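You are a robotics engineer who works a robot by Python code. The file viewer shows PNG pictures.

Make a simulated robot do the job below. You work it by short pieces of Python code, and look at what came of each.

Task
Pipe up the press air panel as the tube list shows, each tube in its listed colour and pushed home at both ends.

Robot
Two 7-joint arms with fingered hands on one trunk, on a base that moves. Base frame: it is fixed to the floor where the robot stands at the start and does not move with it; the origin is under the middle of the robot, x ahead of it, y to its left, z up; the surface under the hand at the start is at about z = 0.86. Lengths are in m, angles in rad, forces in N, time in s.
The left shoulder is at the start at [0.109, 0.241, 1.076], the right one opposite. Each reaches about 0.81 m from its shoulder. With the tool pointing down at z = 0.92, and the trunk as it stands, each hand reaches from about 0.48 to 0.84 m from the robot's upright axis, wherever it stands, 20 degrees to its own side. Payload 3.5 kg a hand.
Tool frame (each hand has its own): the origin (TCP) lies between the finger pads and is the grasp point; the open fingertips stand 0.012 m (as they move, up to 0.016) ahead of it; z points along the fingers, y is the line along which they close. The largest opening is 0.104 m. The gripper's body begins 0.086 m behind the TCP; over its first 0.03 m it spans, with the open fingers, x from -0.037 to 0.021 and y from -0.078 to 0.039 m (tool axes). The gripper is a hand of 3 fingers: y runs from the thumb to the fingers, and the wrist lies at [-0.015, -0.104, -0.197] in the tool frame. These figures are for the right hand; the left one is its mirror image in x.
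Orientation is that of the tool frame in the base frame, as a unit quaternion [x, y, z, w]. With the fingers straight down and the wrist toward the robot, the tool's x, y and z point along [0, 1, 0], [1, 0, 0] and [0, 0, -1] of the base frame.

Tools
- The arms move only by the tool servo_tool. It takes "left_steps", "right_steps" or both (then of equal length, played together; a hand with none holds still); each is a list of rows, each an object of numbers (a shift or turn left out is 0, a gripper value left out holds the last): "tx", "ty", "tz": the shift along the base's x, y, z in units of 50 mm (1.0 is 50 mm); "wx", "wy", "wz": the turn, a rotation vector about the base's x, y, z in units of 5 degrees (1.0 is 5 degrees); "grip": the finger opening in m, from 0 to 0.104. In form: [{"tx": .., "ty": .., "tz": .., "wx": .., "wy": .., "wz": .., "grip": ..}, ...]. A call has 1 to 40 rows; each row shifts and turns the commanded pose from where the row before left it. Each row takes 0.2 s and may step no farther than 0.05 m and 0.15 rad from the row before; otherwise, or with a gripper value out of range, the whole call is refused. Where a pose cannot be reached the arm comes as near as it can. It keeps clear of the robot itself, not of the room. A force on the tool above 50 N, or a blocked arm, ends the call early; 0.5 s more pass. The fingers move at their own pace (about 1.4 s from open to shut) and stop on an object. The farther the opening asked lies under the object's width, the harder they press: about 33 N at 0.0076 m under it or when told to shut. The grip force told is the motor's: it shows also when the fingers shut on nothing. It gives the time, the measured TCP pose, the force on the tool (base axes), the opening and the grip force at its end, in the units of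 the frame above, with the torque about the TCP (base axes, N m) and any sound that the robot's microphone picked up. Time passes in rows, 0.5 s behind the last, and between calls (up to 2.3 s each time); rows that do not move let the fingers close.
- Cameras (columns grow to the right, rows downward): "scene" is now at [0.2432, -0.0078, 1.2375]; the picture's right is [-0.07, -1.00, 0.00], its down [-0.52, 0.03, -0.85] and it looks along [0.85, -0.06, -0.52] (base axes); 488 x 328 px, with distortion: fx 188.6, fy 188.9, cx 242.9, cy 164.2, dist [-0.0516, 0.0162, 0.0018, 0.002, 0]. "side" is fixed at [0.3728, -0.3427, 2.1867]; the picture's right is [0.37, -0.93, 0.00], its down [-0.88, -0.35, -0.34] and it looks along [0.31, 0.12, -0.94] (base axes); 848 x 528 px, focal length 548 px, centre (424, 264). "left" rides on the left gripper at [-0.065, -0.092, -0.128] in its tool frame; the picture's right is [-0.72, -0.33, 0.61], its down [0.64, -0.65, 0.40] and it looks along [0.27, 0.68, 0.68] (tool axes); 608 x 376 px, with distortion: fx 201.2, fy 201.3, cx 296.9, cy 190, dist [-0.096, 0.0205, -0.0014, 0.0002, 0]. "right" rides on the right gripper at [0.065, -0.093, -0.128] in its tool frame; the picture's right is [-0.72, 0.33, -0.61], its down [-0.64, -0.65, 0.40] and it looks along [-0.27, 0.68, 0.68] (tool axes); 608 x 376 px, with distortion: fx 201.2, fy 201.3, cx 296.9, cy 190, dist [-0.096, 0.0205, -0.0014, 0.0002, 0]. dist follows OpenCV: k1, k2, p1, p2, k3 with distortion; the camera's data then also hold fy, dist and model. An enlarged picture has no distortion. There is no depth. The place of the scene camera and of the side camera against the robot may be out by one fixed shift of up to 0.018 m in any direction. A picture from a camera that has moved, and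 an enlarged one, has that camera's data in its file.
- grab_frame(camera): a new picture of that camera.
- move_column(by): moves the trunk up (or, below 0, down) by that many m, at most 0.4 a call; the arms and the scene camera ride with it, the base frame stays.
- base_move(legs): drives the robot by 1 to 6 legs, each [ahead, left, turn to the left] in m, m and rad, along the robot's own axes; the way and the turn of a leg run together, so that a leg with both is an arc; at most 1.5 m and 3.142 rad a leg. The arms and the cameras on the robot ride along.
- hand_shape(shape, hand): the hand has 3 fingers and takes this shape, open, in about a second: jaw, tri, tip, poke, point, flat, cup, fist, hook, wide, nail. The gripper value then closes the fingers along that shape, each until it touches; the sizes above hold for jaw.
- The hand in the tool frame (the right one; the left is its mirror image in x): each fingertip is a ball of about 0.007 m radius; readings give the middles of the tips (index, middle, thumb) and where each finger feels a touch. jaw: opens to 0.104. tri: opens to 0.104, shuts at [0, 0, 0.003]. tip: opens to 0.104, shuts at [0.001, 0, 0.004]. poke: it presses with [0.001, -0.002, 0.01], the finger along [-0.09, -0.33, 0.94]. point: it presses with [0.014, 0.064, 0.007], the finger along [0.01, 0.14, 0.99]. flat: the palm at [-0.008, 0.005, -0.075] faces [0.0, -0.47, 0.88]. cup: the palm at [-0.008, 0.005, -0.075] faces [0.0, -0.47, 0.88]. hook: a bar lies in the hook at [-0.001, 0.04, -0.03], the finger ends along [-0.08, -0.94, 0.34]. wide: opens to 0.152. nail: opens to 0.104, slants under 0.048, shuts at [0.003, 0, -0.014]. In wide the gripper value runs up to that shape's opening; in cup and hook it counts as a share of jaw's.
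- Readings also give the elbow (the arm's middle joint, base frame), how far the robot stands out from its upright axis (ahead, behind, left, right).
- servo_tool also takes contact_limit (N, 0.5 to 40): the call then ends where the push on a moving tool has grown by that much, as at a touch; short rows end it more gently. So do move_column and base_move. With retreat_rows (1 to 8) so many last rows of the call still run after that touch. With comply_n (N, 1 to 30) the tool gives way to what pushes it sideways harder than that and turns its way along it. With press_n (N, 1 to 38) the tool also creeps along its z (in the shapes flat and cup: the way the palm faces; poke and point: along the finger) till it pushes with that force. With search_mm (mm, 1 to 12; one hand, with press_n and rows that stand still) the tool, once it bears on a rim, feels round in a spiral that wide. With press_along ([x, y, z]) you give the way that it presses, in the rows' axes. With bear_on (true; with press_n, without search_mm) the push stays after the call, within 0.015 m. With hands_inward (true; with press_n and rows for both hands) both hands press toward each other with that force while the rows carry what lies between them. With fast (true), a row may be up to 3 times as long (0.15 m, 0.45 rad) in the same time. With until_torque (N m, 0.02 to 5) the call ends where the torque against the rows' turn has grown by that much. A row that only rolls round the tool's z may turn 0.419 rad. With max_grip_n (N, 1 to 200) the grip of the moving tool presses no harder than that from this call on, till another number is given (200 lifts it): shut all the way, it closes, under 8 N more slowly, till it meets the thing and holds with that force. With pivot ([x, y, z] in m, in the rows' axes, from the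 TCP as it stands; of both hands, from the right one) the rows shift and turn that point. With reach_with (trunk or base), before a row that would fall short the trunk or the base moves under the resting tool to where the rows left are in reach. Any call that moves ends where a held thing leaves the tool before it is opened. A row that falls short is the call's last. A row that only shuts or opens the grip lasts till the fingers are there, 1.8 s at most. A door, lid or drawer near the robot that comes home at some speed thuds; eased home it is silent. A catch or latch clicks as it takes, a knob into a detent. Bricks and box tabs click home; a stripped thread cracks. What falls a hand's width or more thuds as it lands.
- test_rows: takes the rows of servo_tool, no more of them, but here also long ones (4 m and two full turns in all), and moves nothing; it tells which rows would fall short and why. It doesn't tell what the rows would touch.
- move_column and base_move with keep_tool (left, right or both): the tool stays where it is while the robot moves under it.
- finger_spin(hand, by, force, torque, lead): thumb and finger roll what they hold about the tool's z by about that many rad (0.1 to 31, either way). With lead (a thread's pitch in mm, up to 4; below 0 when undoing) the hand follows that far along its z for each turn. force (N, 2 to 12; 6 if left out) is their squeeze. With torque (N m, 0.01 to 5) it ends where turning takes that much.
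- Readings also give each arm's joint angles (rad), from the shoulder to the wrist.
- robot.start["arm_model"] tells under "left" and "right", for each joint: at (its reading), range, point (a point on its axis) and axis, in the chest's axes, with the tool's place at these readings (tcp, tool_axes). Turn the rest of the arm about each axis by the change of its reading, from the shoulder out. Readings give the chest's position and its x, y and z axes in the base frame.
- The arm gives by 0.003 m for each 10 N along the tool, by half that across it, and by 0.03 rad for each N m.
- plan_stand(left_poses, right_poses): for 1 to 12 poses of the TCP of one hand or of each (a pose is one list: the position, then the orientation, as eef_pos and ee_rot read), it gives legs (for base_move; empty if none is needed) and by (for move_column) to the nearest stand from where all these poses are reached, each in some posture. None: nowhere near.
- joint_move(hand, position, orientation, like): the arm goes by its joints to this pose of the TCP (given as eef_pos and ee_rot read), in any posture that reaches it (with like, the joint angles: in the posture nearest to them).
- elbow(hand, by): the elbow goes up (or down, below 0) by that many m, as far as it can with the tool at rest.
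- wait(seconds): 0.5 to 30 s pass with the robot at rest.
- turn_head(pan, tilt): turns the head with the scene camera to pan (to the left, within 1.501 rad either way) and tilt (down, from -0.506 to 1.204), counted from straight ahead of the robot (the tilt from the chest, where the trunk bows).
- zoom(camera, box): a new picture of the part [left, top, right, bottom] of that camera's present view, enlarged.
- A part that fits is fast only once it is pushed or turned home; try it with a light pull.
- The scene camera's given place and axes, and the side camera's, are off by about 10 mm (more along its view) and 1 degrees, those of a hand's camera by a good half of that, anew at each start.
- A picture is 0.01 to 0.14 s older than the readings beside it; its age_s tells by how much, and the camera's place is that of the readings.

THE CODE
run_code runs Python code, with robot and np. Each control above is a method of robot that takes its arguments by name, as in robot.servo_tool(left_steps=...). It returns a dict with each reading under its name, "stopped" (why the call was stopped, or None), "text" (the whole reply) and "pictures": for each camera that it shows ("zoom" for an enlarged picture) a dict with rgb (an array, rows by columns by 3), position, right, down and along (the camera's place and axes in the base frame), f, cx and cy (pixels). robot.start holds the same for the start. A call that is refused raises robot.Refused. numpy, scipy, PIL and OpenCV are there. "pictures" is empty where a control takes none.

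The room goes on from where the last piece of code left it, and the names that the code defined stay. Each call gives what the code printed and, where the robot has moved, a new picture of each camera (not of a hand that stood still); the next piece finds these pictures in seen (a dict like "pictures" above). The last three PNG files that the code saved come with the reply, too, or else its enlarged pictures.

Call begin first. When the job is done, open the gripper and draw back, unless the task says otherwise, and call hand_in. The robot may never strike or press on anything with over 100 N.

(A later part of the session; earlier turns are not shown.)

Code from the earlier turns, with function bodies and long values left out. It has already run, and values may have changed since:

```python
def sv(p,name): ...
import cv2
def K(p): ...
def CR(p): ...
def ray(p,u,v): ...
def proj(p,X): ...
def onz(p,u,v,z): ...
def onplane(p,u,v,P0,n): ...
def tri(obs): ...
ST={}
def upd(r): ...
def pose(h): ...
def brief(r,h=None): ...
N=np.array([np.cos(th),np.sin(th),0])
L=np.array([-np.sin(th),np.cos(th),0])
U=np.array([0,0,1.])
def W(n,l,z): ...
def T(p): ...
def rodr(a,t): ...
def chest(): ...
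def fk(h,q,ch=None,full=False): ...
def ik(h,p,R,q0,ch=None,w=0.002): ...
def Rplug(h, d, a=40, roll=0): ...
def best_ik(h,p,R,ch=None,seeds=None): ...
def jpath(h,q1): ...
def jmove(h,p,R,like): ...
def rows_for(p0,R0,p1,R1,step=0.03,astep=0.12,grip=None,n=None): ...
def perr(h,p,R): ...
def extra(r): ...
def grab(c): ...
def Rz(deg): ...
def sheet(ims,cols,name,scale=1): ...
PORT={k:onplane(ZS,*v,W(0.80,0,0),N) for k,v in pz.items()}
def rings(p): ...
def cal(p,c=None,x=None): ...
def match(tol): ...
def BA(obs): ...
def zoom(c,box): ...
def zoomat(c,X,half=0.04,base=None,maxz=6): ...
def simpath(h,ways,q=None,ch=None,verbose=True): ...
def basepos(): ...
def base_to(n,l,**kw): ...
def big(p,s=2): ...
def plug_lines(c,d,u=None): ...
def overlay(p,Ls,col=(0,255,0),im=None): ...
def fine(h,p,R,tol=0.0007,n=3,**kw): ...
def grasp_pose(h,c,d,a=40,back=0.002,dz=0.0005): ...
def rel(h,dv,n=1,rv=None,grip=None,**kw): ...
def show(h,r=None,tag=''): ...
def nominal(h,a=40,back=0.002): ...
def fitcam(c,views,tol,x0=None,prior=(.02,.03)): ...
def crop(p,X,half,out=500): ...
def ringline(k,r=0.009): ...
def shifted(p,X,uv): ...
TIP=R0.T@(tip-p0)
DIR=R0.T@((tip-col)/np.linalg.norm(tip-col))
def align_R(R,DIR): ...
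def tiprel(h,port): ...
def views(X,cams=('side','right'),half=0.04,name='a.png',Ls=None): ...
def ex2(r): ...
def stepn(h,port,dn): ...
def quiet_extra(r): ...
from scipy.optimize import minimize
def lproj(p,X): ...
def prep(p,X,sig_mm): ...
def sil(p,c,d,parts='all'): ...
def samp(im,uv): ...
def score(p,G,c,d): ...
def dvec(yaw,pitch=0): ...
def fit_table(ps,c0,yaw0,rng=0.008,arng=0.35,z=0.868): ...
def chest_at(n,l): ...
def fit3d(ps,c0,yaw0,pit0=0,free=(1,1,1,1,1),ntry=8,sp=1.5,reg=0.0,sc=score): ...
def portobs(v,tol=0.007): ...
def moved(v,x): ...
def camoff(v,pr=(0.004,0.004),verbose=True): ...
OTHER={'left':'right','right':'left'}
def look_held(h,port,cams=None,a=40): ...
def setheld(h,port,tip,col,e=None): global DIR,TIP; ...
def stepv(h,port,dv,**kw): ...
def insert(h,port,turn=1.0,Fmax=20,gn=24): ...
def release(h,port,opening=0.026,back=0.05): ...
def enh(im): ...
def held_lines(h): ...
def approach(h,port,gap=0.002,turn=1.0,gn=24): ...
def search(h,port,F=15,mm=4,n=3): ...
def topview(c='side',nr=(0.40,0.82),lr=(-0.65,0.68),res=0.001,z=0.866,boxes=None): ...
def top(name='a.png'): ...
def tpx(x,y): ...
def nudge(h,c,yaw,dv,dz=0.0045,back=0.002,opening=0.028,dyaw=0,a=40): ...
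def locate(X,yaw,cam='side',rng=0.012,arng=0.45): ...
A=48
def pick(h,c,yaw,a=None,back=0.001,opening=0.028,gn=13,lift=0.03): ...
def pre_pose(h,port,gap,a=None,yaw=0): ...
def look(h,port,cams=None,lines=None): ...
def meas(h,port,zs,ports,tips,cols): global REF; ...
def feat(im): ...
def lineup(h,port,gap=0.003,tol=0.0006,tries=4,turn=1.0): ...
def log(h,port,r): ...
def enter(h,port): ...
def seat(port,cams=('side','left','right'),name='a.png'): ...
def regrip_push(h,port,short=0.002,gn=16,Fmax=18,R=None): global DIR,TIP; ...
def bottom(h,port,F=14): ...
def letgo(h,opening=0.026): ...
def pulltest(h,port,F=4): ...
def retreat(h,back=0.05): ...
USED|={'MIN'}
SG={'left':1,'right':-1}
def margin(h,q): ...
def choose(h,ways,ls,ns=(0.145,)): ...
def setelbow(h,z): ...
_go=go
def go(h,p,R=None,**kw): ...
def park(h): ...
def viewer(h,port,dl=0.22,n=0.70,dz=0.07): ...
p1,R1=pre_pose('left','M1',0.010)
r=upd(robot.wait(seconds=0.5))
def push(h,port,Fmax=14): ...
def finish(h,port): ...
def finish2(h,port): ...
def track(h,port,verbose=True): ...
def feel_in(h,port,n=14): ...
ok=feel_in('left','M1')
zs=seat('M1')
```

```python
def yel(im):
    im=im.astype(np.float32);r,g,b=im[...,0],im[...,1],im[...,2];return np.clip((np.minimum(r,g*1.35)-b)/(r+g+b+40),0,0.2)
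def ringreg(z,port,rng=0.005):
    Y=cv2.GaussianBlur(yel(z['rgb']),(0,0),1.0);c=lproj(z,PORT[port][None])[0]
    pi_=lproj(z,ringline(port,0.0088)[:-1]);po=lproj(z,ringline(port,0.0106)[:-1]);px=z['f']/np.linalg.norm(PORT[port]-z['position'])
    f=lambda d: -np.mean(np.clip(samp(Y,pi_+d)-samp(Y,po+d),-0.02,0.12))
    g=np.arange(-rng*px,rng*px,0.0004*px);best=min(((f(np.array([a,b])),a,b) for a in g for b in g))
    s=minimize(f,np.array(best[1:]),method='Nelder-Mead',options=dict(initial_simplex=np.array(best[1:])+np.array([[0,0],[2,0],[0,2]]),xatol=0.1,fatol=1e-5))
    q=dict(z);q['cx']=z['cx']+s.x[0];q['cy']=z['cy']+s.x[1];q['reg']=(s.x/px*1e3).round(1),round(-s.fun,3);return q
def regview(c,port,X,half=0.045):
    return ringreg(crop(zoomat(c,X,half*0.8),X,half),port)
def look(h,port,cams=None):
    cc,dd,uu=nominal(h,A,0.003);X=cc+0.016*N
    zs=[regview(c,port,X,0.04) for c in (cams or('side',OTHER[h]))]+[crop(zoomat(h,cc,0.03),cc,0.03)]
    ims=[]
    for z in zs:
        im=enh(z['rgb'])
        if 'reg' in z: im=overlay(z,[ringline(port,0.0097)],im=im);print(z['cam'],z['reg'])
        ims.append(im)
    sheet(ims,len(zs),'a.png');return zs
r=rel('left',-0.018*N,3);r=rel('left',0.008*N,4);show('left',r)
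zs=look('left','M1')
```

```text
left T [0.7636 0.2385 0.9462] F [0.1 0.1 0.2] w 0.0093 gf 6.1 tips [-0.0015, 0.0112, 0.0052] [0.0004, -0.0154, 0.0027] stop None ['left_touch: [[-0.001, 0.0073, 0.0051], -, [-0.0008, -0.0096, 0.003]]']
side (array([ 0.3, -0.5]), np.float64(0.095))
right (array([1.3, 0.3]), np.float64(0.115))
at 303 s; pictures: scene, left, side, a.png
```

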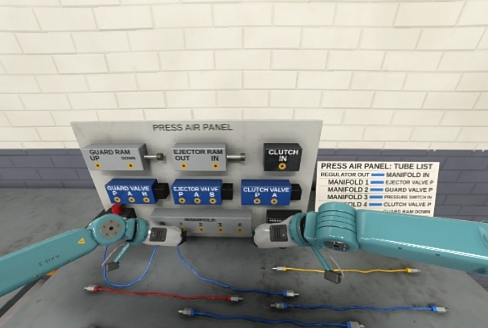

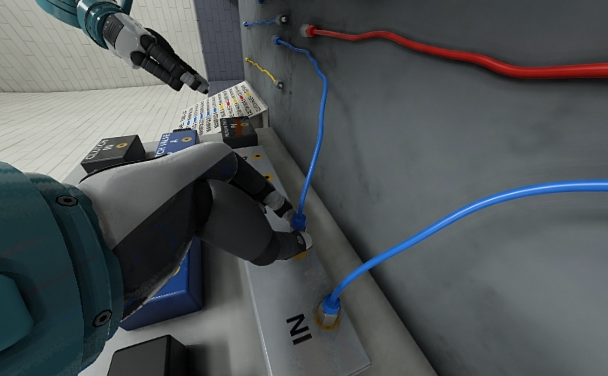

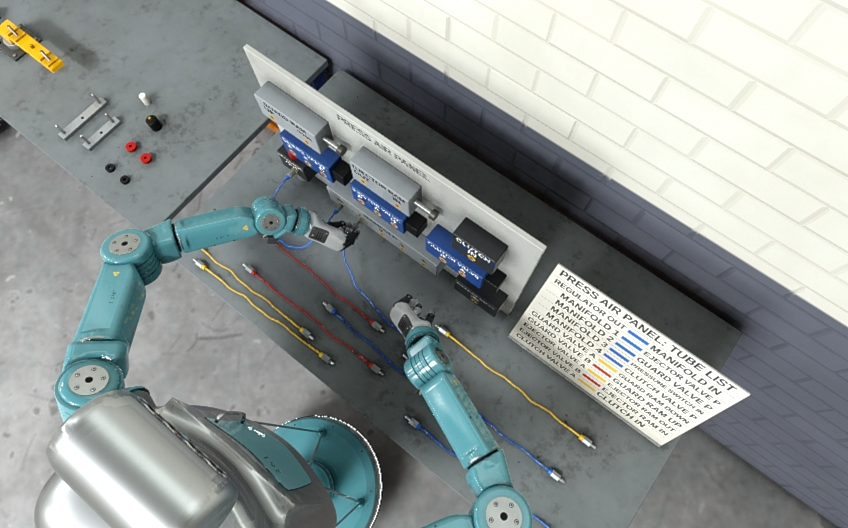

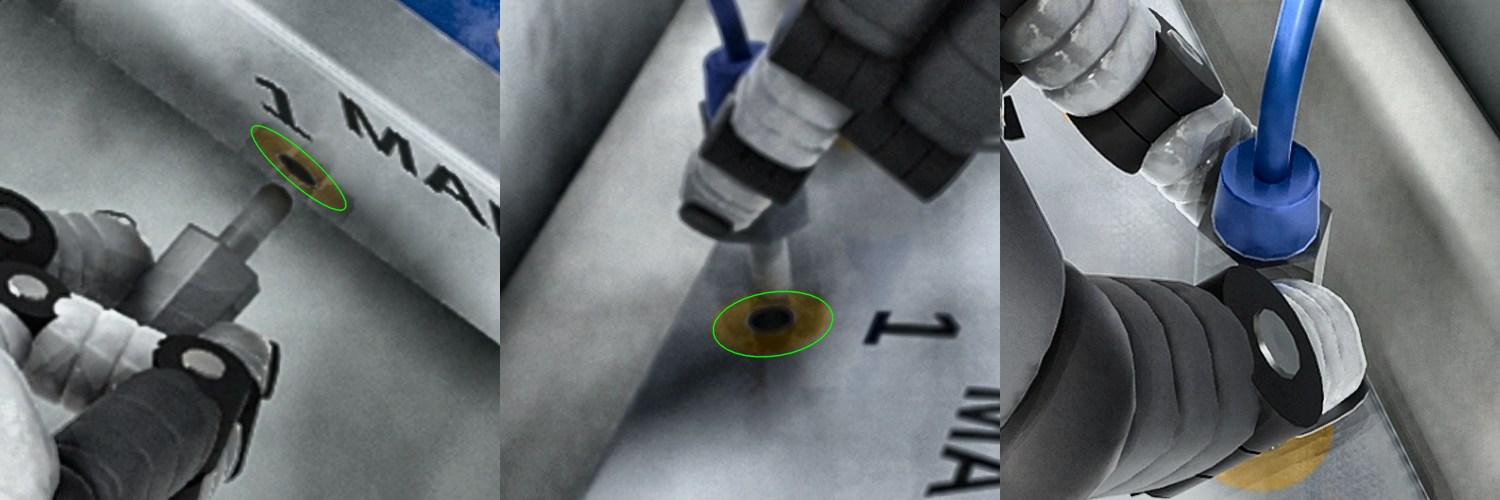

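```python
def zoom(c,box):
    box=[int(round(b)) for b in box];r=robot.zoom(camera=c,box=box);p=dict(r['pictures']['zoom']);p['cam']=c;p['box']=box;return p
def crop(p,X,half,out=500):
    u,v=proj(p,X);s=out/2/(half/np.linalg.norm(np.array(X)-p['position'])*p['f'])
    M=np.array([[s,0,out/2-s*u],[0,s,out/2-s*v]]);q=dict(p);q['rgb']=cv2.warpAffine(p['rgb'],M,(out,out),flags=cv2.INTER_CUBIC)
    q['f']=p['f']*s;q.pop('fy',None);q['cx']=s*p['cx']+M[0,2];q['cy']=s*p['cy']+M[1,2];q['M']=M;return q
def again(z): return cv2.warpAffine(zoom(z['cam'],z['box'])['rgb'],z['M'],z['rgb'].shape[:2],flags=cv2.INTER_CUBIC)
def look(h,port,cams=None):
    cc,dd,uu=nominal(h,A,0.003);X=cc+0.018*N
    zs=[crop(zoomat(c,X,0.035),X,0.042) for c in (cams or('side',OTHER[h]))]+[crop(zoomat(h,cc,0.03),cc,0.03)]
    sheet([enh(z['rgb']) for z in zs],len(zs),'a.png');return zs
def meas(h,port,zs,ports,tips,cols):
    global REF,TIP0
    vs=[shifted(z,PORT[port],p) if p else z for z,p in zip(zs,ports)]
    tip,e1=tri([(v,*q) for v,q in zip(vs,tips) if q]);col,e2=tri([(v,*q) for v,q in zip(vs,cols) if q])
    setheld(h,port,tip,col,(e1.round(4),e2.round(4)));REF=[v for v,p in zip(vs,ports) if p];TIP0=tip
def mshift(ref,new,mk,pred,rng):
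    ys,xs=np.nonzero(mk);x0,x1,y0,y1=xs.min(),xs.max()+1,ys.min(),ys.max()+1;P=200
    new=cv2.copyMakeBorder(new,P,P,P,P,cv2.BORDER_CONSTANT,value=0);px,py=np.clip(np.round(pred).astype(int),-P+rng,P-rng)
    win=new[P+y0+py-rng:P+y1+py+rng,P+x0+px-rng:P+x1+px+rng]
    m=cv2.matchTemplate(win,np.ascontiguousarray(ref[y0:y1,x0:x1]),cv2.TM_CCORR_NORMED,mask=np.repeat(mk[y0:y1,x0:x1,None],3,2).astype(np.float32))
    m=np.nan_to_num(m,nan=0,posinf=0,neginf=0);_,mx,_,(x,y)=cv2.minMaxLoc(m);return np.array([px+x-rng,py+y-rng],float),mx
def track(h,port,verbose=True):
    p,R=pose(h);Xp=p+R@TIP;ob=[];sc_=[];global LAST
    LAST=[]
    for v in REF:
        new=again(v);LAST.append(new);f0,f1=feat(v['rgb']),feat(new);px=v['f']/np.linalg.norm(TIP0-v['position']);bg=np.zeros(2);s2=1
        I=lambda X: tuple(int(x) for x in lproj(v,X[None])[0])
        if v['cam']!='side':
            mk=np.zeros(new.shape[:2],np.uint8);sg=np.sign((v['position']-PORT[port])@L)
            cv2.fillConvexPoly(mk,np.array([I(PORT[port]+a*sg*L+b*U) for a,b in((0.002,-0.014),(0.002,0.008),(-0.008,0.012),(-0.008,0.03),(0.025,0.03),(0.025,-0.014))]),1)
            bg,s2=mshift(f0,f1,mk,(0,0),int(0.003*px))
        mk=np.zeros(new.shape[:2],np.uint8);cv2.line(mk,I(TIP0-0.019*N),I(TIP0-0.038*N),1,int(0.02*px))
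        d,s1=mshift(f0,f1,mk,(lproj(v,Xp[None])-lproj(v,TIP0[None]))[0]+bg,int(0.004*px))
        ob.append((v,*(lproj(v,(TIP0-0.026*N)[None])[0]+d-bg)));sc_+=[round(s1,2),round(s2,2)]
    Y,e=tri(ob);t=T(Y+0.026*N-PORT[port])
    if verbose: print('   seen',(t*1e3).round(1),'read',(tiprel(h,port)*1e3).round(1),sc_,round(e[0]*1e3,1),'F',T(ST[h+'_ft_force']).round(1),ST[h+'_gripper_width'],ST[h+'_grip_force'])
    return t,min(sc_)
zs=look('left','M1');t=None
meas('left','M1',zs,[tuple(lproj(ringreg(zs[0],'M1'),PORT['M1'][None])[0]),tuple(lproj(ringreg(zs[1],'M1'),PORT['M1'][None])[0]),None],[tuple(lproj(z,(pose('left')[0]+pose('left')[1]@TIP)[None])[0]) for z in zs[:2]]+[None],[None,(235,55),(270,178)])
# repeatability test in free air
for dv in([-6,0,0],[3,0,0],[0,1,0],[0,1,0],[0,-1,0],[0,0,1],[0,0,-1],[0,-1,0],[3,0,0]):
    rel('left',W(*dv)*1e-3,1);print(dv,end='');track('left','M1')
zs=look('left','M1')
```

```text
tip-port [-0.0059 -0.0019 -0.0012] len 0.041 yaw,pitch [-2.9 -1. ] TIP [ 0.0172 -0.0024  0.0255] (array([0.0002, 0.0002]), array([0.0002, 0.0002]))
[-6, 0, 0]   seen [-12.6  -2.8  -1.1] read [-10.1  -0.8  -1.3] [0.97, 1, 0.9, 0.99] 0.0 F [ 0.8 -0.6 -0.1] 0.0093 6.0
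[3, 0, 0]   seen [-9.2 -2.6 -1.3] read [-7.3 -2.  -0.9] [0.97, 1, 0.98, 0.98] 0.1 F [ 0.1 -0.7 -0.1] 0.0093 5.8
[0, 1, 0]   seen [-9.  -1.9 -1.2] read [-7.   0.3 -1.1] [0.97, 1, 0.98, 0.99] 0.1 F [-0.1 -0.4  0.3] 0.0093 6.0
[0, 1, 0]   seen [-9.  -0.8 -1.5] read [-7.4  1.6 -1.3] [0.97, 1, 0.97, 0.99] 0.0 F [-0.2  0.1 -0.7] 0.0093 6.2
[0, -1, 0]   seen [-9.8 -1.6 -1.7] read [-9.3 -0.5 -0.9] [0.93, 1, 0.93, 0.99] 0.0 F [-0.4 -0.2  0.9] 0.0093 5.6
[0, 0, 1]   seen [-9.3 -1.4 -1.1] read [-8.2  0.6 -0.5] [0.96, 1, 0.95, 0.99] 0.0 F [-0.7 -0.1  0.6] 0.0093 6.0
[0, 0, -1]   seen [-9.6 -2.  -1.3] read [-9.5  0.7 -1.5] [0.94, 1, 0.91, 0.99] 0.1 F [-0.3  0.3 -0.6] 0.0096 5.4
[0, -1, 0]   seen [-10.   -2.4  -1.1] read [-7.7 -0.   0.2] [0.95, 1, 0.95, 0.99] 0.0 F [-0.2 -0.4  0.1] 0.0095 5.8
[3, 0, 0]   seen [-6.9 -2.5 -0.8] read [-4.7 -0.3 -0. ] [0.96, 1, 0.96, 0.99] 0.0 F [-0.1 -0.2 -0.7] 0.0095 5.8
at 308 s; pictures: scene, side, a.png
```

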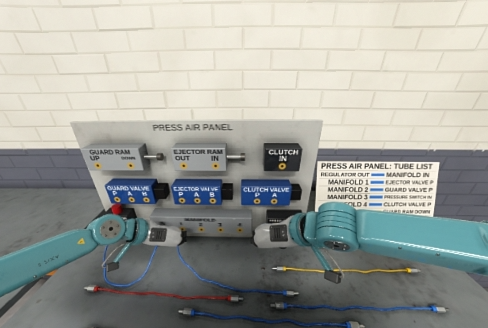

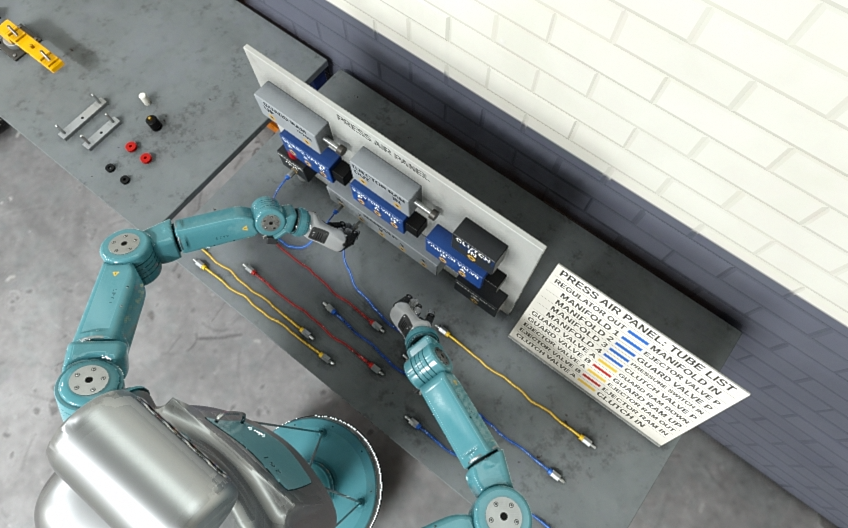

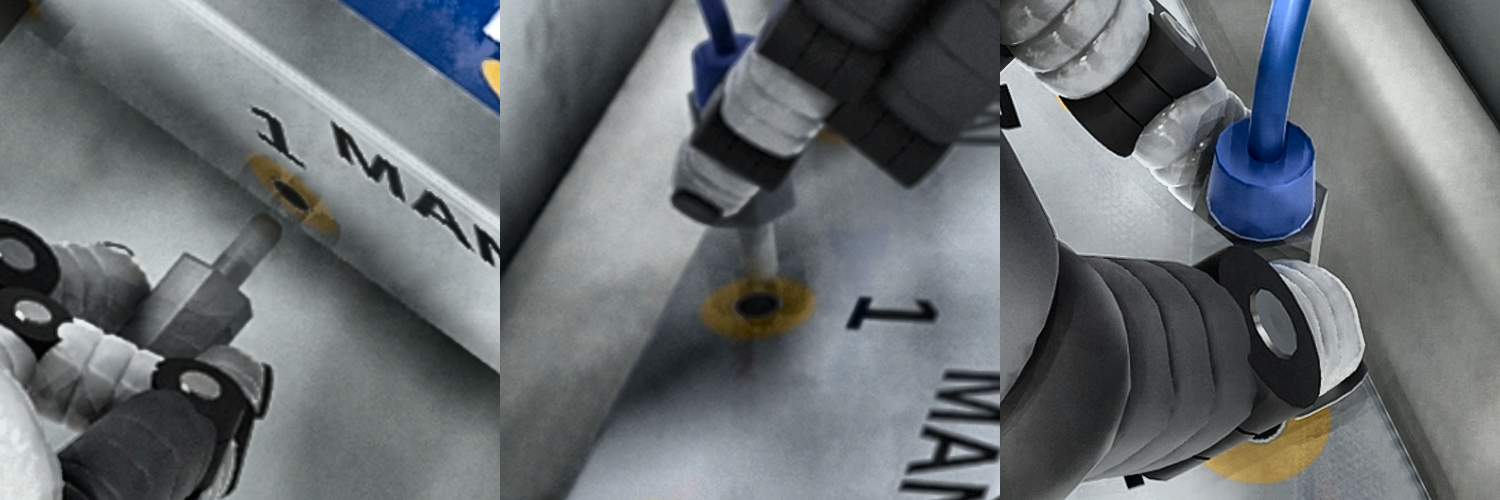

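```python
def servo_in(h,port,n=18):
    bias=np.zeros(2);rims=0;OFF=[(0,0.001),(0.001,0),(0,-0.001),(-0.001,0),(0.0012,0.0012),(-0.0012,0.0012)]
    for i in range(n):
        t,s=track(h,port);Fn=T(ST[h+'_ft_force'])
        if s<0.5: print('tracking lost');return False
        e=t[1:]-bias;lat=np.hypot(*e)
        if t[0]>0.0035 and Fn[0]>-4.5:
            global TIP
            p,R=pose(h);TIP=R.T@(PORT[port]+t[0]*N-p);return True
        if Fn[0]<-3.5 and t[0]<0.003:
            if rims>=2: rel(h,-0.009*N,2);return False
            print('   rim; back off');bias=np.array(OFF[rims]);rims+=1;rel(h,-0.007*N,2);continue
        if t[0]<-0.003: dn=min(-t[0]-0.002,0.008)
        elif t[0]<0 and lat>0.0005: dn=-0.002-t[0]
        else: dn=0.002
        g=0.9 if t[0]<0 else 0
        r=rel(h,dn*N-g*(e[0]*L+e[1]*U),1 if abs(dn)<0.004 else 2)
        if r['stopped']: print(r['stopped']);return False
    return False
def finish(h,port):
    if not servo_in(h,port): print('not entered');return False
    return finish2(h,port)
meas('left','M1',zs,[(292,194),(258,305),None],[(271,220),(264,277),None],[None,(221,47),(266,155)])
ok=finish('left','M1');print(ok)
zs=seat('M1')
```

```text
tip-port [-0.0064 -0.0011  0.0021] len 0.0413 yaw,pitch [-1.   2.7] TIP [ 0.0176 -0.0016  0.0229] (array([0., 0.]), array([0.0007, 0.0007]))
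   seen [-6.4 -1.2  2.1] read [-6.4 -1.1  2.1] [1.0, 1, 1.0, 1.0] 0.0 F [-0.1 -0.2 -0.7] 0.0095 5.8
   seen [-1.8 -0.3 -0.9] read [-3.6 -1.1 -1.6] [0.96, 1, 0.96, 0.99] 0.1 F [ 0.  -0.4  0.2] 0.0095 5.7
   seen [-1.9 -0.7  0.2] read [-2.5 -2.4 -0.7] [0.95, 1, 0.95, 0.98] 0.1 F [-0.1 -0.7 -0.3] 0.0095 5.4
   seen [-1.8  0.8 -0.6] read [-3.4 -0.3 -1. ] [0.95, 1, 0.95, 0.99] 0.0 F [1.  0.1 0.2] 0.0095 5.8
   seen [-1.9  0.4  0.4] read [-2.5  0.2  0.9] [0.94, 1, 0.96, 0.99] 0.1 F [-0.1 -0.  -0.7] 0.0095 5.8
   seen [-1.9  0.7 -1.2] read [-4.  -0.2 -1. ] [0.94, 1, 0.64, 0.98] 0.3 F [-0.2  0.  -1. ] 0.0095 6.1
   seen [-2.8 -0.8  0.2] read [-3.7 -2.7  0.5] [0.88, 1, 0.71, 0.98] 0.2 F [-1.  -0.2 -0.5] 0.0096 5.9
   seen [-2.  -0.1  0.4] read [-2.6 -0.1  0.9] [0.9, 1, 0.71, 0.98] 0.3 F [-0.1 -0.3 -0.7] 0.0096 5.9
   seen [ 0.1 -0.3  0.2] read [-0.4 -0.7 -0.3] [0.91, 1, 0.73, 0.96] 0.3 F [-0.3 -0.7  0.1] 0.0091 6.1
   seen [ 2.7  1.1 -0.8] read [ 1.1  0.  -1. ] [0.9, 1, 0.8, 0.96] 0.2 F [ 0.2  0.9 -0.5] 0.0088 5.4
   seen [ 3.6  1.  -0.4] read [ 1.3  1.1 -0.3] [0.88, 1, 0.68, 0.96] 0.3 F [-1.2 -0.  -0.7] 0.0088 5.4
   [ 9.2 -1.4  0.5] [-3.3 -0.4 -0.1] 0.01 15.0  
   [11.3 -1.6 -0.2] [-3.3 -0.5 -0.4] 0.0102 14.8  
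   [11.8 -0.4  1.1] [-4.5  2.   0.7] 0.0107 15.1  
   [12.3 -0.7  1.3] [-6.   2.1  1. ] 0.0108 15.2  
   [13.3 -1.3  0.6] [-9.3  1.1  1.1] 0.0109 14.7  
   [13.8 -1.6  0.5] [-9.7  1.8  1.8] 0.011 15.3  
   [15.2 -2.2  0.8] [-14.    1.4   2.7] 0.0109 14.6  
   [16.3 -1.7  0.9] [-16.8   1.9   2.3] 0.011 14.6  
push: short
open left T [0.7813 0.2399 0.9456] F [-0.5 -0.  -0.2] w 0.0232 gf 0.1 tips [0.0001, 0.02, 0.0034] [-0.0005, -0.0215, 0.0028] stop None []
at left T [0.7726 0.2427 0.9456] F [ 0.6 -0.2  0. ] w 0.0231 gf 0.2 tips [0.0001, 0.02, 0.0034] [-0.0005, -0.0215, 0.0028] stop None []
   aim [0.774  0.2415 0.9446]
shut left T [0.7722 0.2423 0.9457] F [ 0.4 -0.1  0.1] w 0.0091 gf 15.8 tips [-0.0008, 0.0124, 0.0035] [-0.0004, -0.0133, 0.003] stop None ['left_touch: [[0.0, 0.0079, 0.0042], -, [-0.0002, -0.0084, 0.003]]']
   [13.7  0.1  0.2] [-1.7 -1.5  0.3] 0.0091 16.3  
   [14.2 -0.1  0.1] [-5.4 -0.9  0.3] 0.009 16.0  
   [14.2 -0.5 -0.7] [-7.3 -1.   1. ] 0.0088 15.5  
   [14.6 -0.8 -0.9] [-10.6  -1.1   1.4] 0.0093 16.5  
   [14.5 -0.6 -1.4] [-15.   -0.8   2.5] 0.0096 16.3  
   [19.4 -0.7 -1. ] [-11.2  -2.2   2.2] 0.01 16.1  ['heard: snap']
   [19.8 -0.6 -1. ] [-13.6  -2.7   2.2] 0.0101 15.4  
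   [20.1  0.2 -0.4] [-16.4  -0.9   3.8] 0.0107 16.0  
open left T [0.7749 0.2436 0.9443] F [ 0.7 -0.9  0.1] w 0.0286 gf 0.1 tips [-0.0012, 0.0212, 0.0037] [0.0, -0.0205, 0.0025] stop None []
   pull [(-0.3, 1.3), (-1.2, 2.6), (-1.6, 6.5)]  
back left T [0.7466 0.2444 0.9892] F [ 0.3 -0.4 -1. ] w 0.0287 gf 0.1 tips [0.0, 0.0195, 0.0034] [0.0006, -0.021, 0.0031] stop None []
True
at 338 s; pictures: scene, left, side, a.png
```

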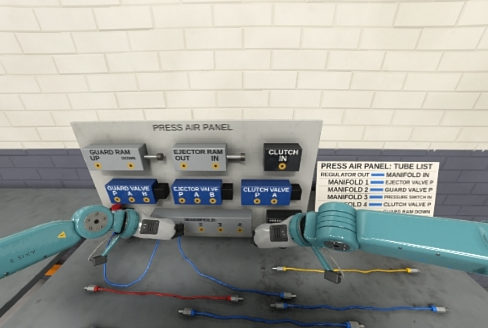

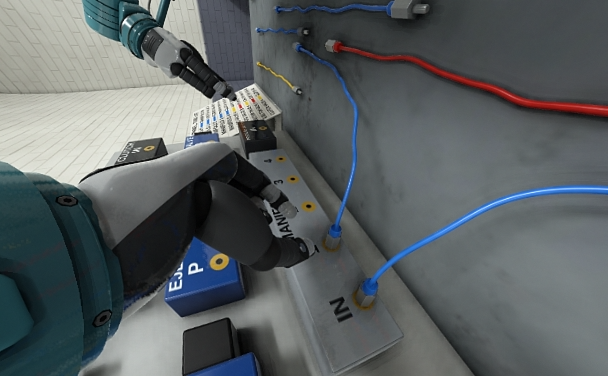

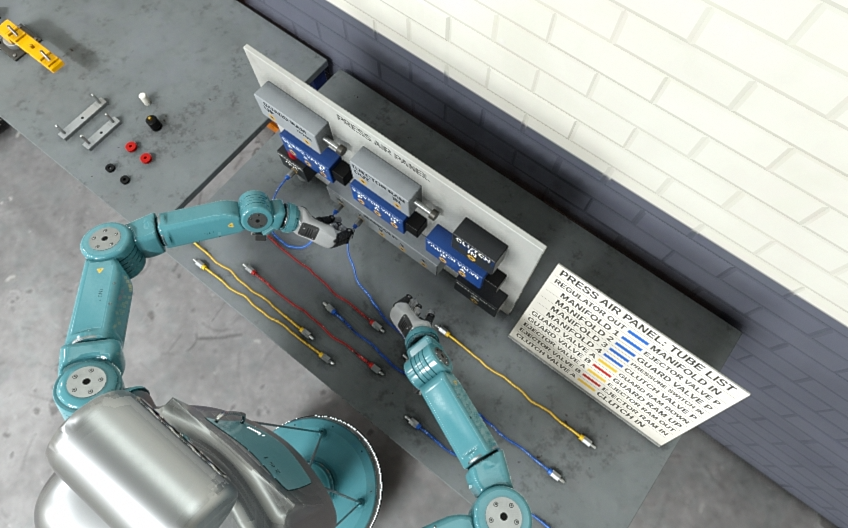

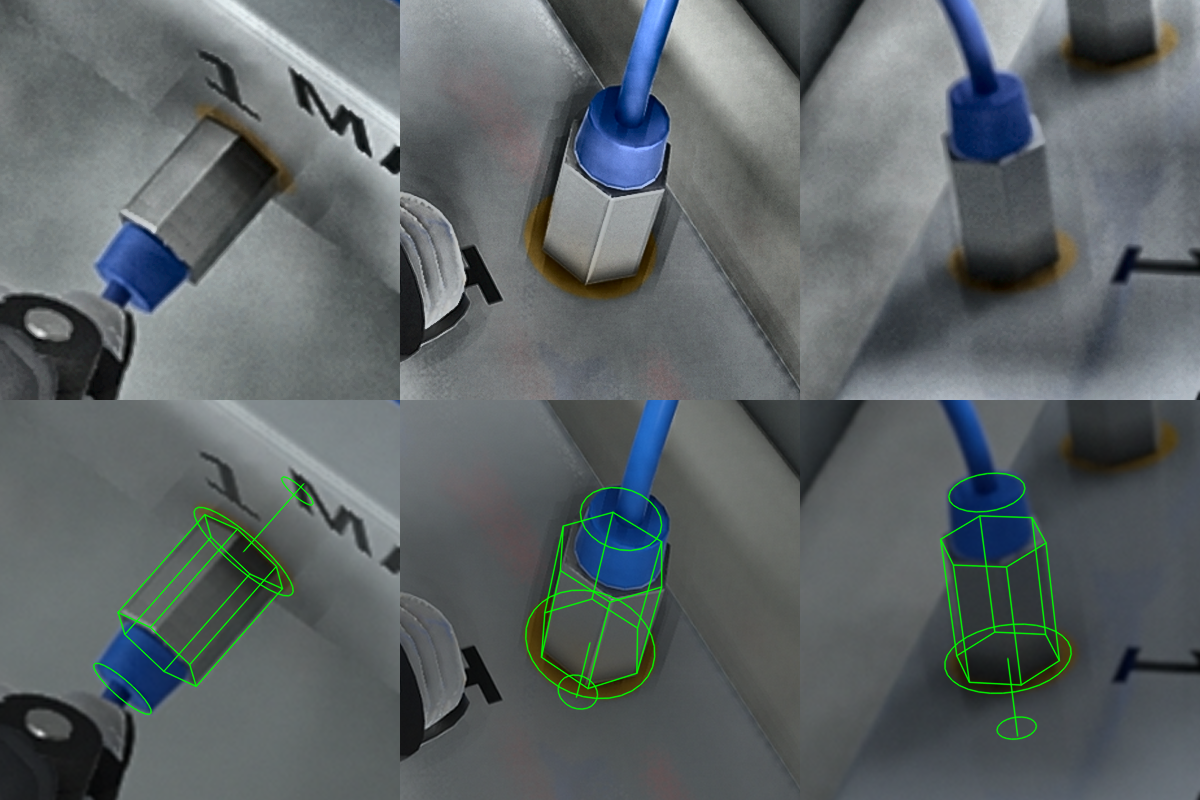

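```python
def servo_in(h,port,n=20):
    global TIP
    bias=np.zeros(2);rims=0;OFF=[(0,0.001),(0.001,0),(0,-0.001),(-0.001,0),(0.0012,0.0012),(-0.0012,0.0012)];near=0
    for i in range(n):
        t,s=track(h,port);Fn=T(ST[h+'_ft_force'])
        if s<0.5: print('tracking lost');return False
        e=t[1:]-bias;lat=np.hypot(*e)
        if t[0]>0.0035 and Fn[0]>-4.5:
            p,R=pose(h);TIP=R.T@(PORT[port]+t[0]*N-p);return True
        if Fn[0]<-3.5 and t[0]<0.003:
            if rims>=1: rel(h,-0.012*N,2);return False
            print('   rim; back off');rims+=1;near=0;rel(h,-0.007*N,2);continue
        if t[0]<-0.003: dn=min(-t[0]-0.002,0.008)
        elif t[0]<0 and lat>0.0005+0.0001*near: dn=-0.002-t[0];near+=1
        else: dn=0.002
        g=(0.85 if lat>0.002 else 0.6) if t[0]<0 else 0
        r=rel(h,dn*N-g*(e[0]*L+e[1]*U),1 if abs(dn)<0.004 else 2)
        if r['stopped']: print(r['stopped']);return False
    return False
def finish2(h,port):
    s=push(h,port,Fmax=15);print('push:',s)
    if s in('stop','rim'): return False
    letgo(h)
    if s=='short':
        rel(h,-0.008*N,2)
        if not regrip_push(h,port,Fmax=23): print('no snap');return False
        bottom(h,port);letgo(h)
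    else:
        rel(h,-0.008*N,2);regrip_push(h,port,short=0.0005,Fmax=13);letgo(h)
    pulltest(h,port);retreat(h);USED.add(port);return True
park('left');park('right');top()
```

```text
at 346 s; pictures: scene, right, left, side, a.png
```

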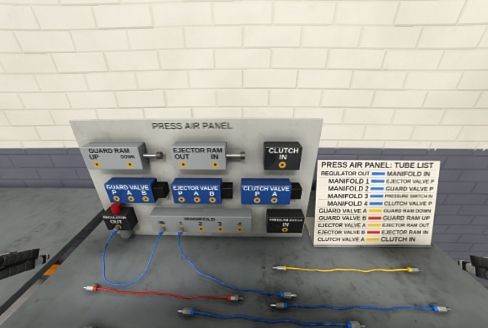

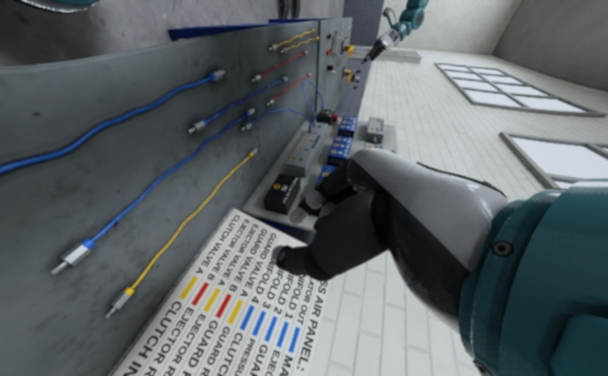

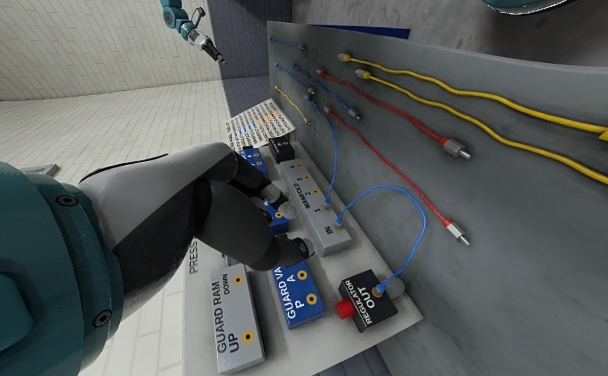

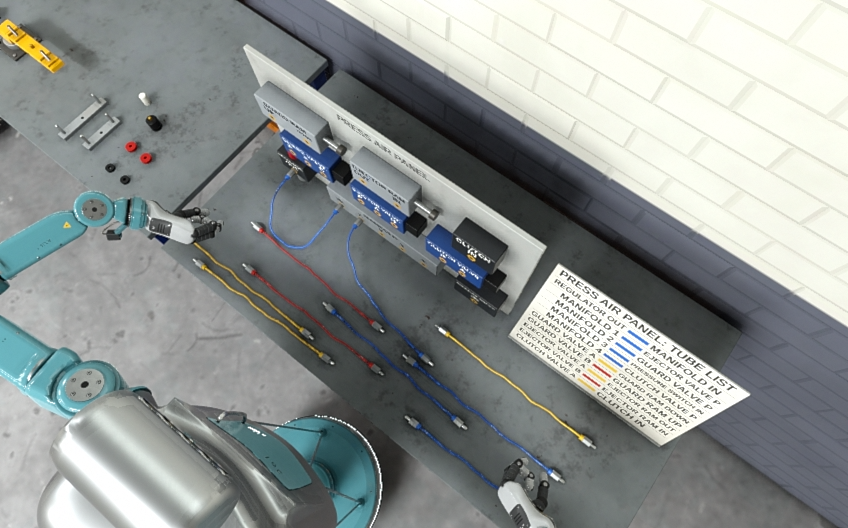

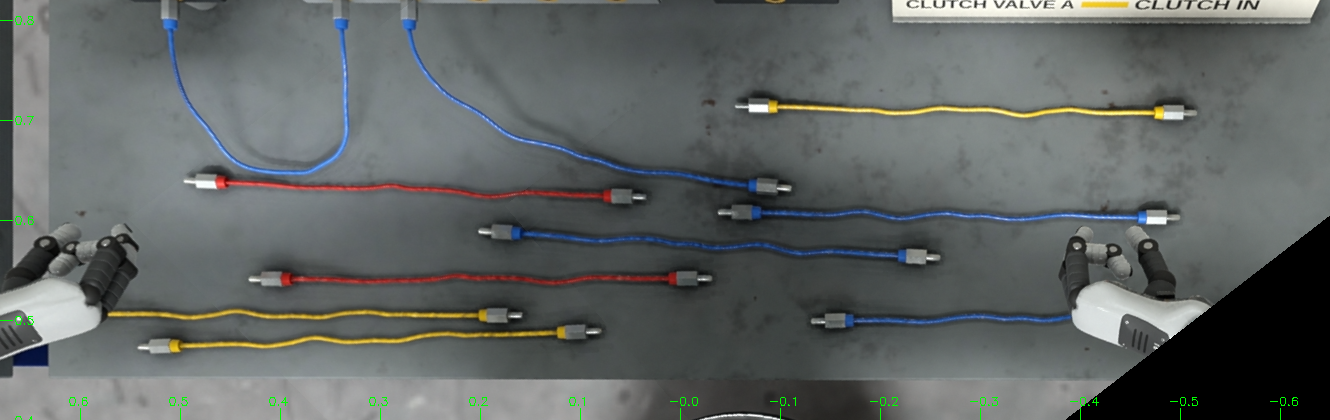

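```python
def down(h,c,yaw,a=None,back=0.003,opening=0.028,off=0.0):
    a=a or A;d=dvec(yaw);pg,Rg=grasp_pose(h,c,d,a,back);pg[2]=0.8708+(T(c)[2]-0.868);pg=pg+off*Rg[:,1]
    if np.linalg.norm(pose(h)[0]-pg)>0.07 or perr(h,pg,Rg)[1]>0.3: go(h,pg+0.05*U,Rg,grip=opening)
    go(h,pg+0.02*U,Rg,step=0.015,grip=opening);e1=pg+0.02*U-pose(h)[0];r=rel(h,-0.004*U,1);e2=pg+0.016*U-pose(h)[0]
    r=rel(h,(e1+e2)/2,1);r=rel(h,-0.0145*U,4,contact_limit=3)
    for i in range(6):
        tl=[l for l in r['text'].split('\n') if l.startswith(h+'_touch')]
        z=pose(h)[0][2]
        if (tl and z<pg[2]+0.0015) or r[h+'_ft_force'][2]>2.0 or z<pg[2]-0.0012: break
        r=rel(h,-0.0008*U,1)
    show(h,r,'down');print('   aim',T(pg));return pose(h)[0][2]<pg[2]+0.002
def shut(h,gn=13,lift=0.03):
    r=rel(h,[0,0,0],1,grip=0.0,max_grip_n=gn);r=upd(robot.wait(seconds=0.5));show(h,r,'shut')
    r=rel(h,lift*U,4);show(h,r,'lift');return 0.007<r[h+'_gripper_width']<0.015
def handpics(h,X=None):
    X=nominal(h,A,0.003)[0] if X is None else X;zs=[crop(zoomat(c_,X,0.035),X,0.04,400) for c_ in('side',h)]
    sheet([enh(z['rgb']) for z in zs],2,'a.png')
cb,yb,im=locate(tpx(768,186),np.radians(-93))
pg,Rg=grasp_pose('right',cb,dvec(yb),A);pin,Rin=pre_pose('right','EP',-0.014)
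choose('right',[(pg+0.05*U,Rg),(pg,Rg),(pin-0.06*N,Rin),(pin,Rin)],(0.1,0.16,0.22))
base_to(0.145,0.18)
go('right',W(0.62,-0.13,1.0),Rplug('right',N-L,A),quiet=False)
go('right',pg+0.06*U,Rg,quiet=False);setelbow('right',1.08)
ok=down('right',cb,yb,opening=0.025,off=0.003);print(ok);handpics('right',cb)
```

```text
plug [ 0.6335 -0.0875  0.868 ] -94.3 1.03
base 0.145 0.1 err 0.0001 margins [0.02 0.12 0.5  0.4 ] q_end [ 1.72  0.   -1.87  1.12  1.1  -0.42 -0.29]
base 0.145 0.16 err 0.0001 margins [0.1  0.19 0.64 0.47] q_end [ 1.87  0.14 -2.09  1.31  1.01 -0.28 -0.04]
base 0.145 0.22 err 0.0001 margins [0.21 0.29 0.5  0.32] q_end [ 1.97  0.26 -2.24  1.44  0.79 -0.16  0.23]
base (array([0.1453, 0.1796]), 0.0050000000000000044) None []
go right T=[ 0.6203 -0.1301  0.9977] err=0.0023,0.004 F=[ 0.1 -0.8 -0.3] w=0.0268 gf=0.0 q=[ 1.44  1.26 -1.82  2.33  0.13 -1.06  0.51] stop=None []
go right T=[ 0.6332 -0.0843  0.9331] err=0.0029,0.006 F=[-0.2  0.   1.1] w=0.0268 gf=0.1 q=[ 1.2   0.55 -1.65  1.78  0.26 -1.92  1.02] stop=None []
elbow [ 0.4  -0.19  1.09] [ 0.89  0.52 -1.24  1.78 -0.06 -1.95  0.71]  
down right T [ 0.6376 -0.082   0.8711] F [ 0.3 -0.6  2. ] w 0.0269 gf 0.0 tips [0.0005, 0.0203, 0.0035] [-0.001, -0.0206, 0.0034] stop None ['right_touch: [-, -, [0.0021, -0.0238, 0.0122]]']
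   aim [ 0.6369 -0.0825  0.8708]
True
at 360 s; pictures: scene, right, left, side, a.png
```

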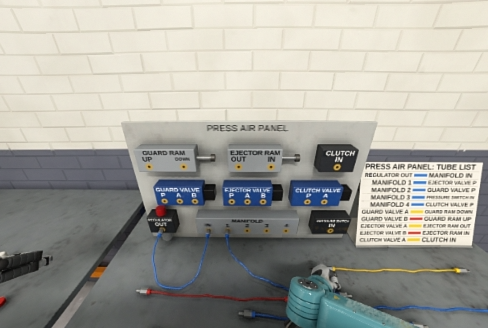

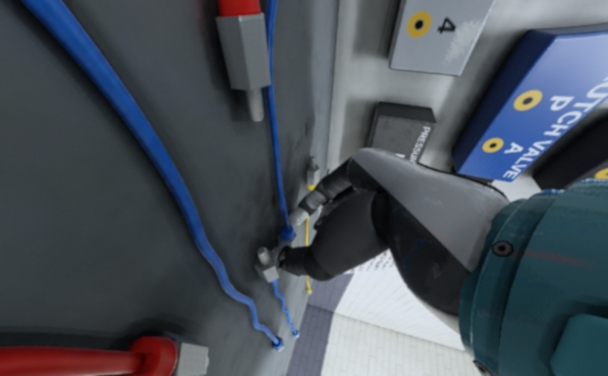

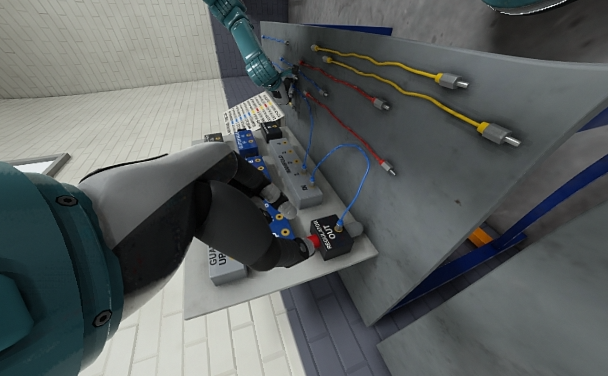

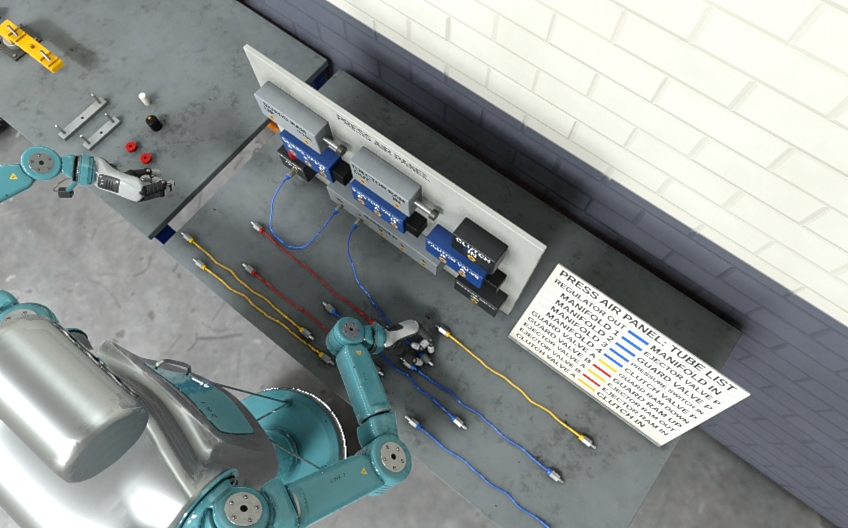

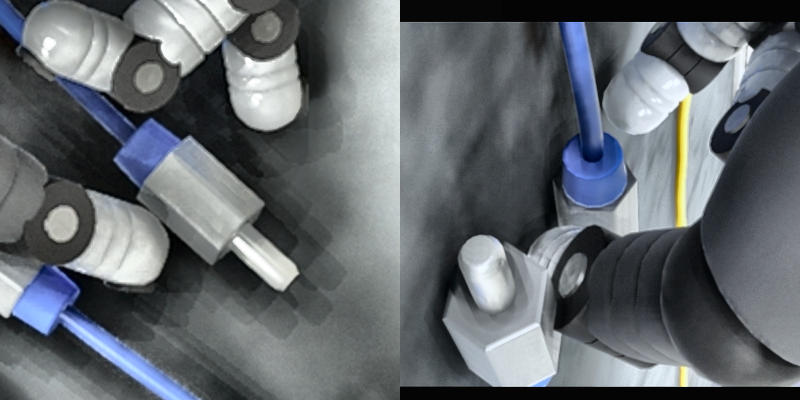

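```python
def held(h):
    assert 0.006<ST[h+'_gripper_width']<0.016 and ST[h+'_grip_force']>2,'not held'
def present(h,port,vias,dl=0.25,vn=0.70,vdz=0.05,roll=0):
    p1,R1=pre_pose(h,port,0.013)
    for p,R in vias: go(h,p,R if R is not None else R1,step=0.018,astep=0.09);held(h)
    go(h,p1-0.02*N,R1,step=0.018,astep=0.09);held(h)
    go(h,p1,R1,step=0.005,quiet=False)
    if dl: viewer(OTHER[h],port,dl,vn,vdz)
    r=upd(robot.wait(seconds=0.5));show(h,r);return look(h,port)
assert shut('right')
zs=present('right','EP',[(W(0.65,-0.04,0.95),Rplug('right',N-L,A)),(W(0.70,0.07,1.02),None)],dl=0.25)
```

```text
shut right T [ 0.6389 -0.0819  0.8712] F [ 1.1 -0.7  2.9] w 0.0112 gf 12.9 tips [0.0001, 0.013, 0.0042] [-0.0001, -0.0119, 0.0032] stop None ['right_touch: [[0.001, 0.0104, 0.0053], -, [-0.0001, -0.007, 0.0034]]']
lift right T [ 0.6396 -0.0804  0.8984] F [-1.1  0.3 -0.4] w 0.0107 gf 5.6 tips [0.0011, 0.0127, 0.0037] [0.0003, -0.0135, 0.0031] stop None ['right_touch: [[0.0011, 0.0089, 0.0043], -, [0.0002, -0.0066, 0.0035]]']
go right T=[0.7611 0.2242 1.0624] err=0.0027,0.005 F=[ 0.5 -0.5  0. ] w=0.0113 gf=5.8 q=[ 1.5   0.31 -1.54  1.48  0.87 -0.64 -0.41] stop=None []
 right T [0.7609 0.2243 1.0624] F [ 0.3 -0.2 -0.2] w 0.0097 gf 5.7 tips [0.0011, 0.0127, 0.0037] [-0.0002, -0.0122, 0.003] stop None ['right_touch: [[0.0011, 0.0079, 0.0044], -, [-0.0005, -0.0079, 0.0034]]']
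at 374 s; pictures: scene, right, left, side, a.png
```

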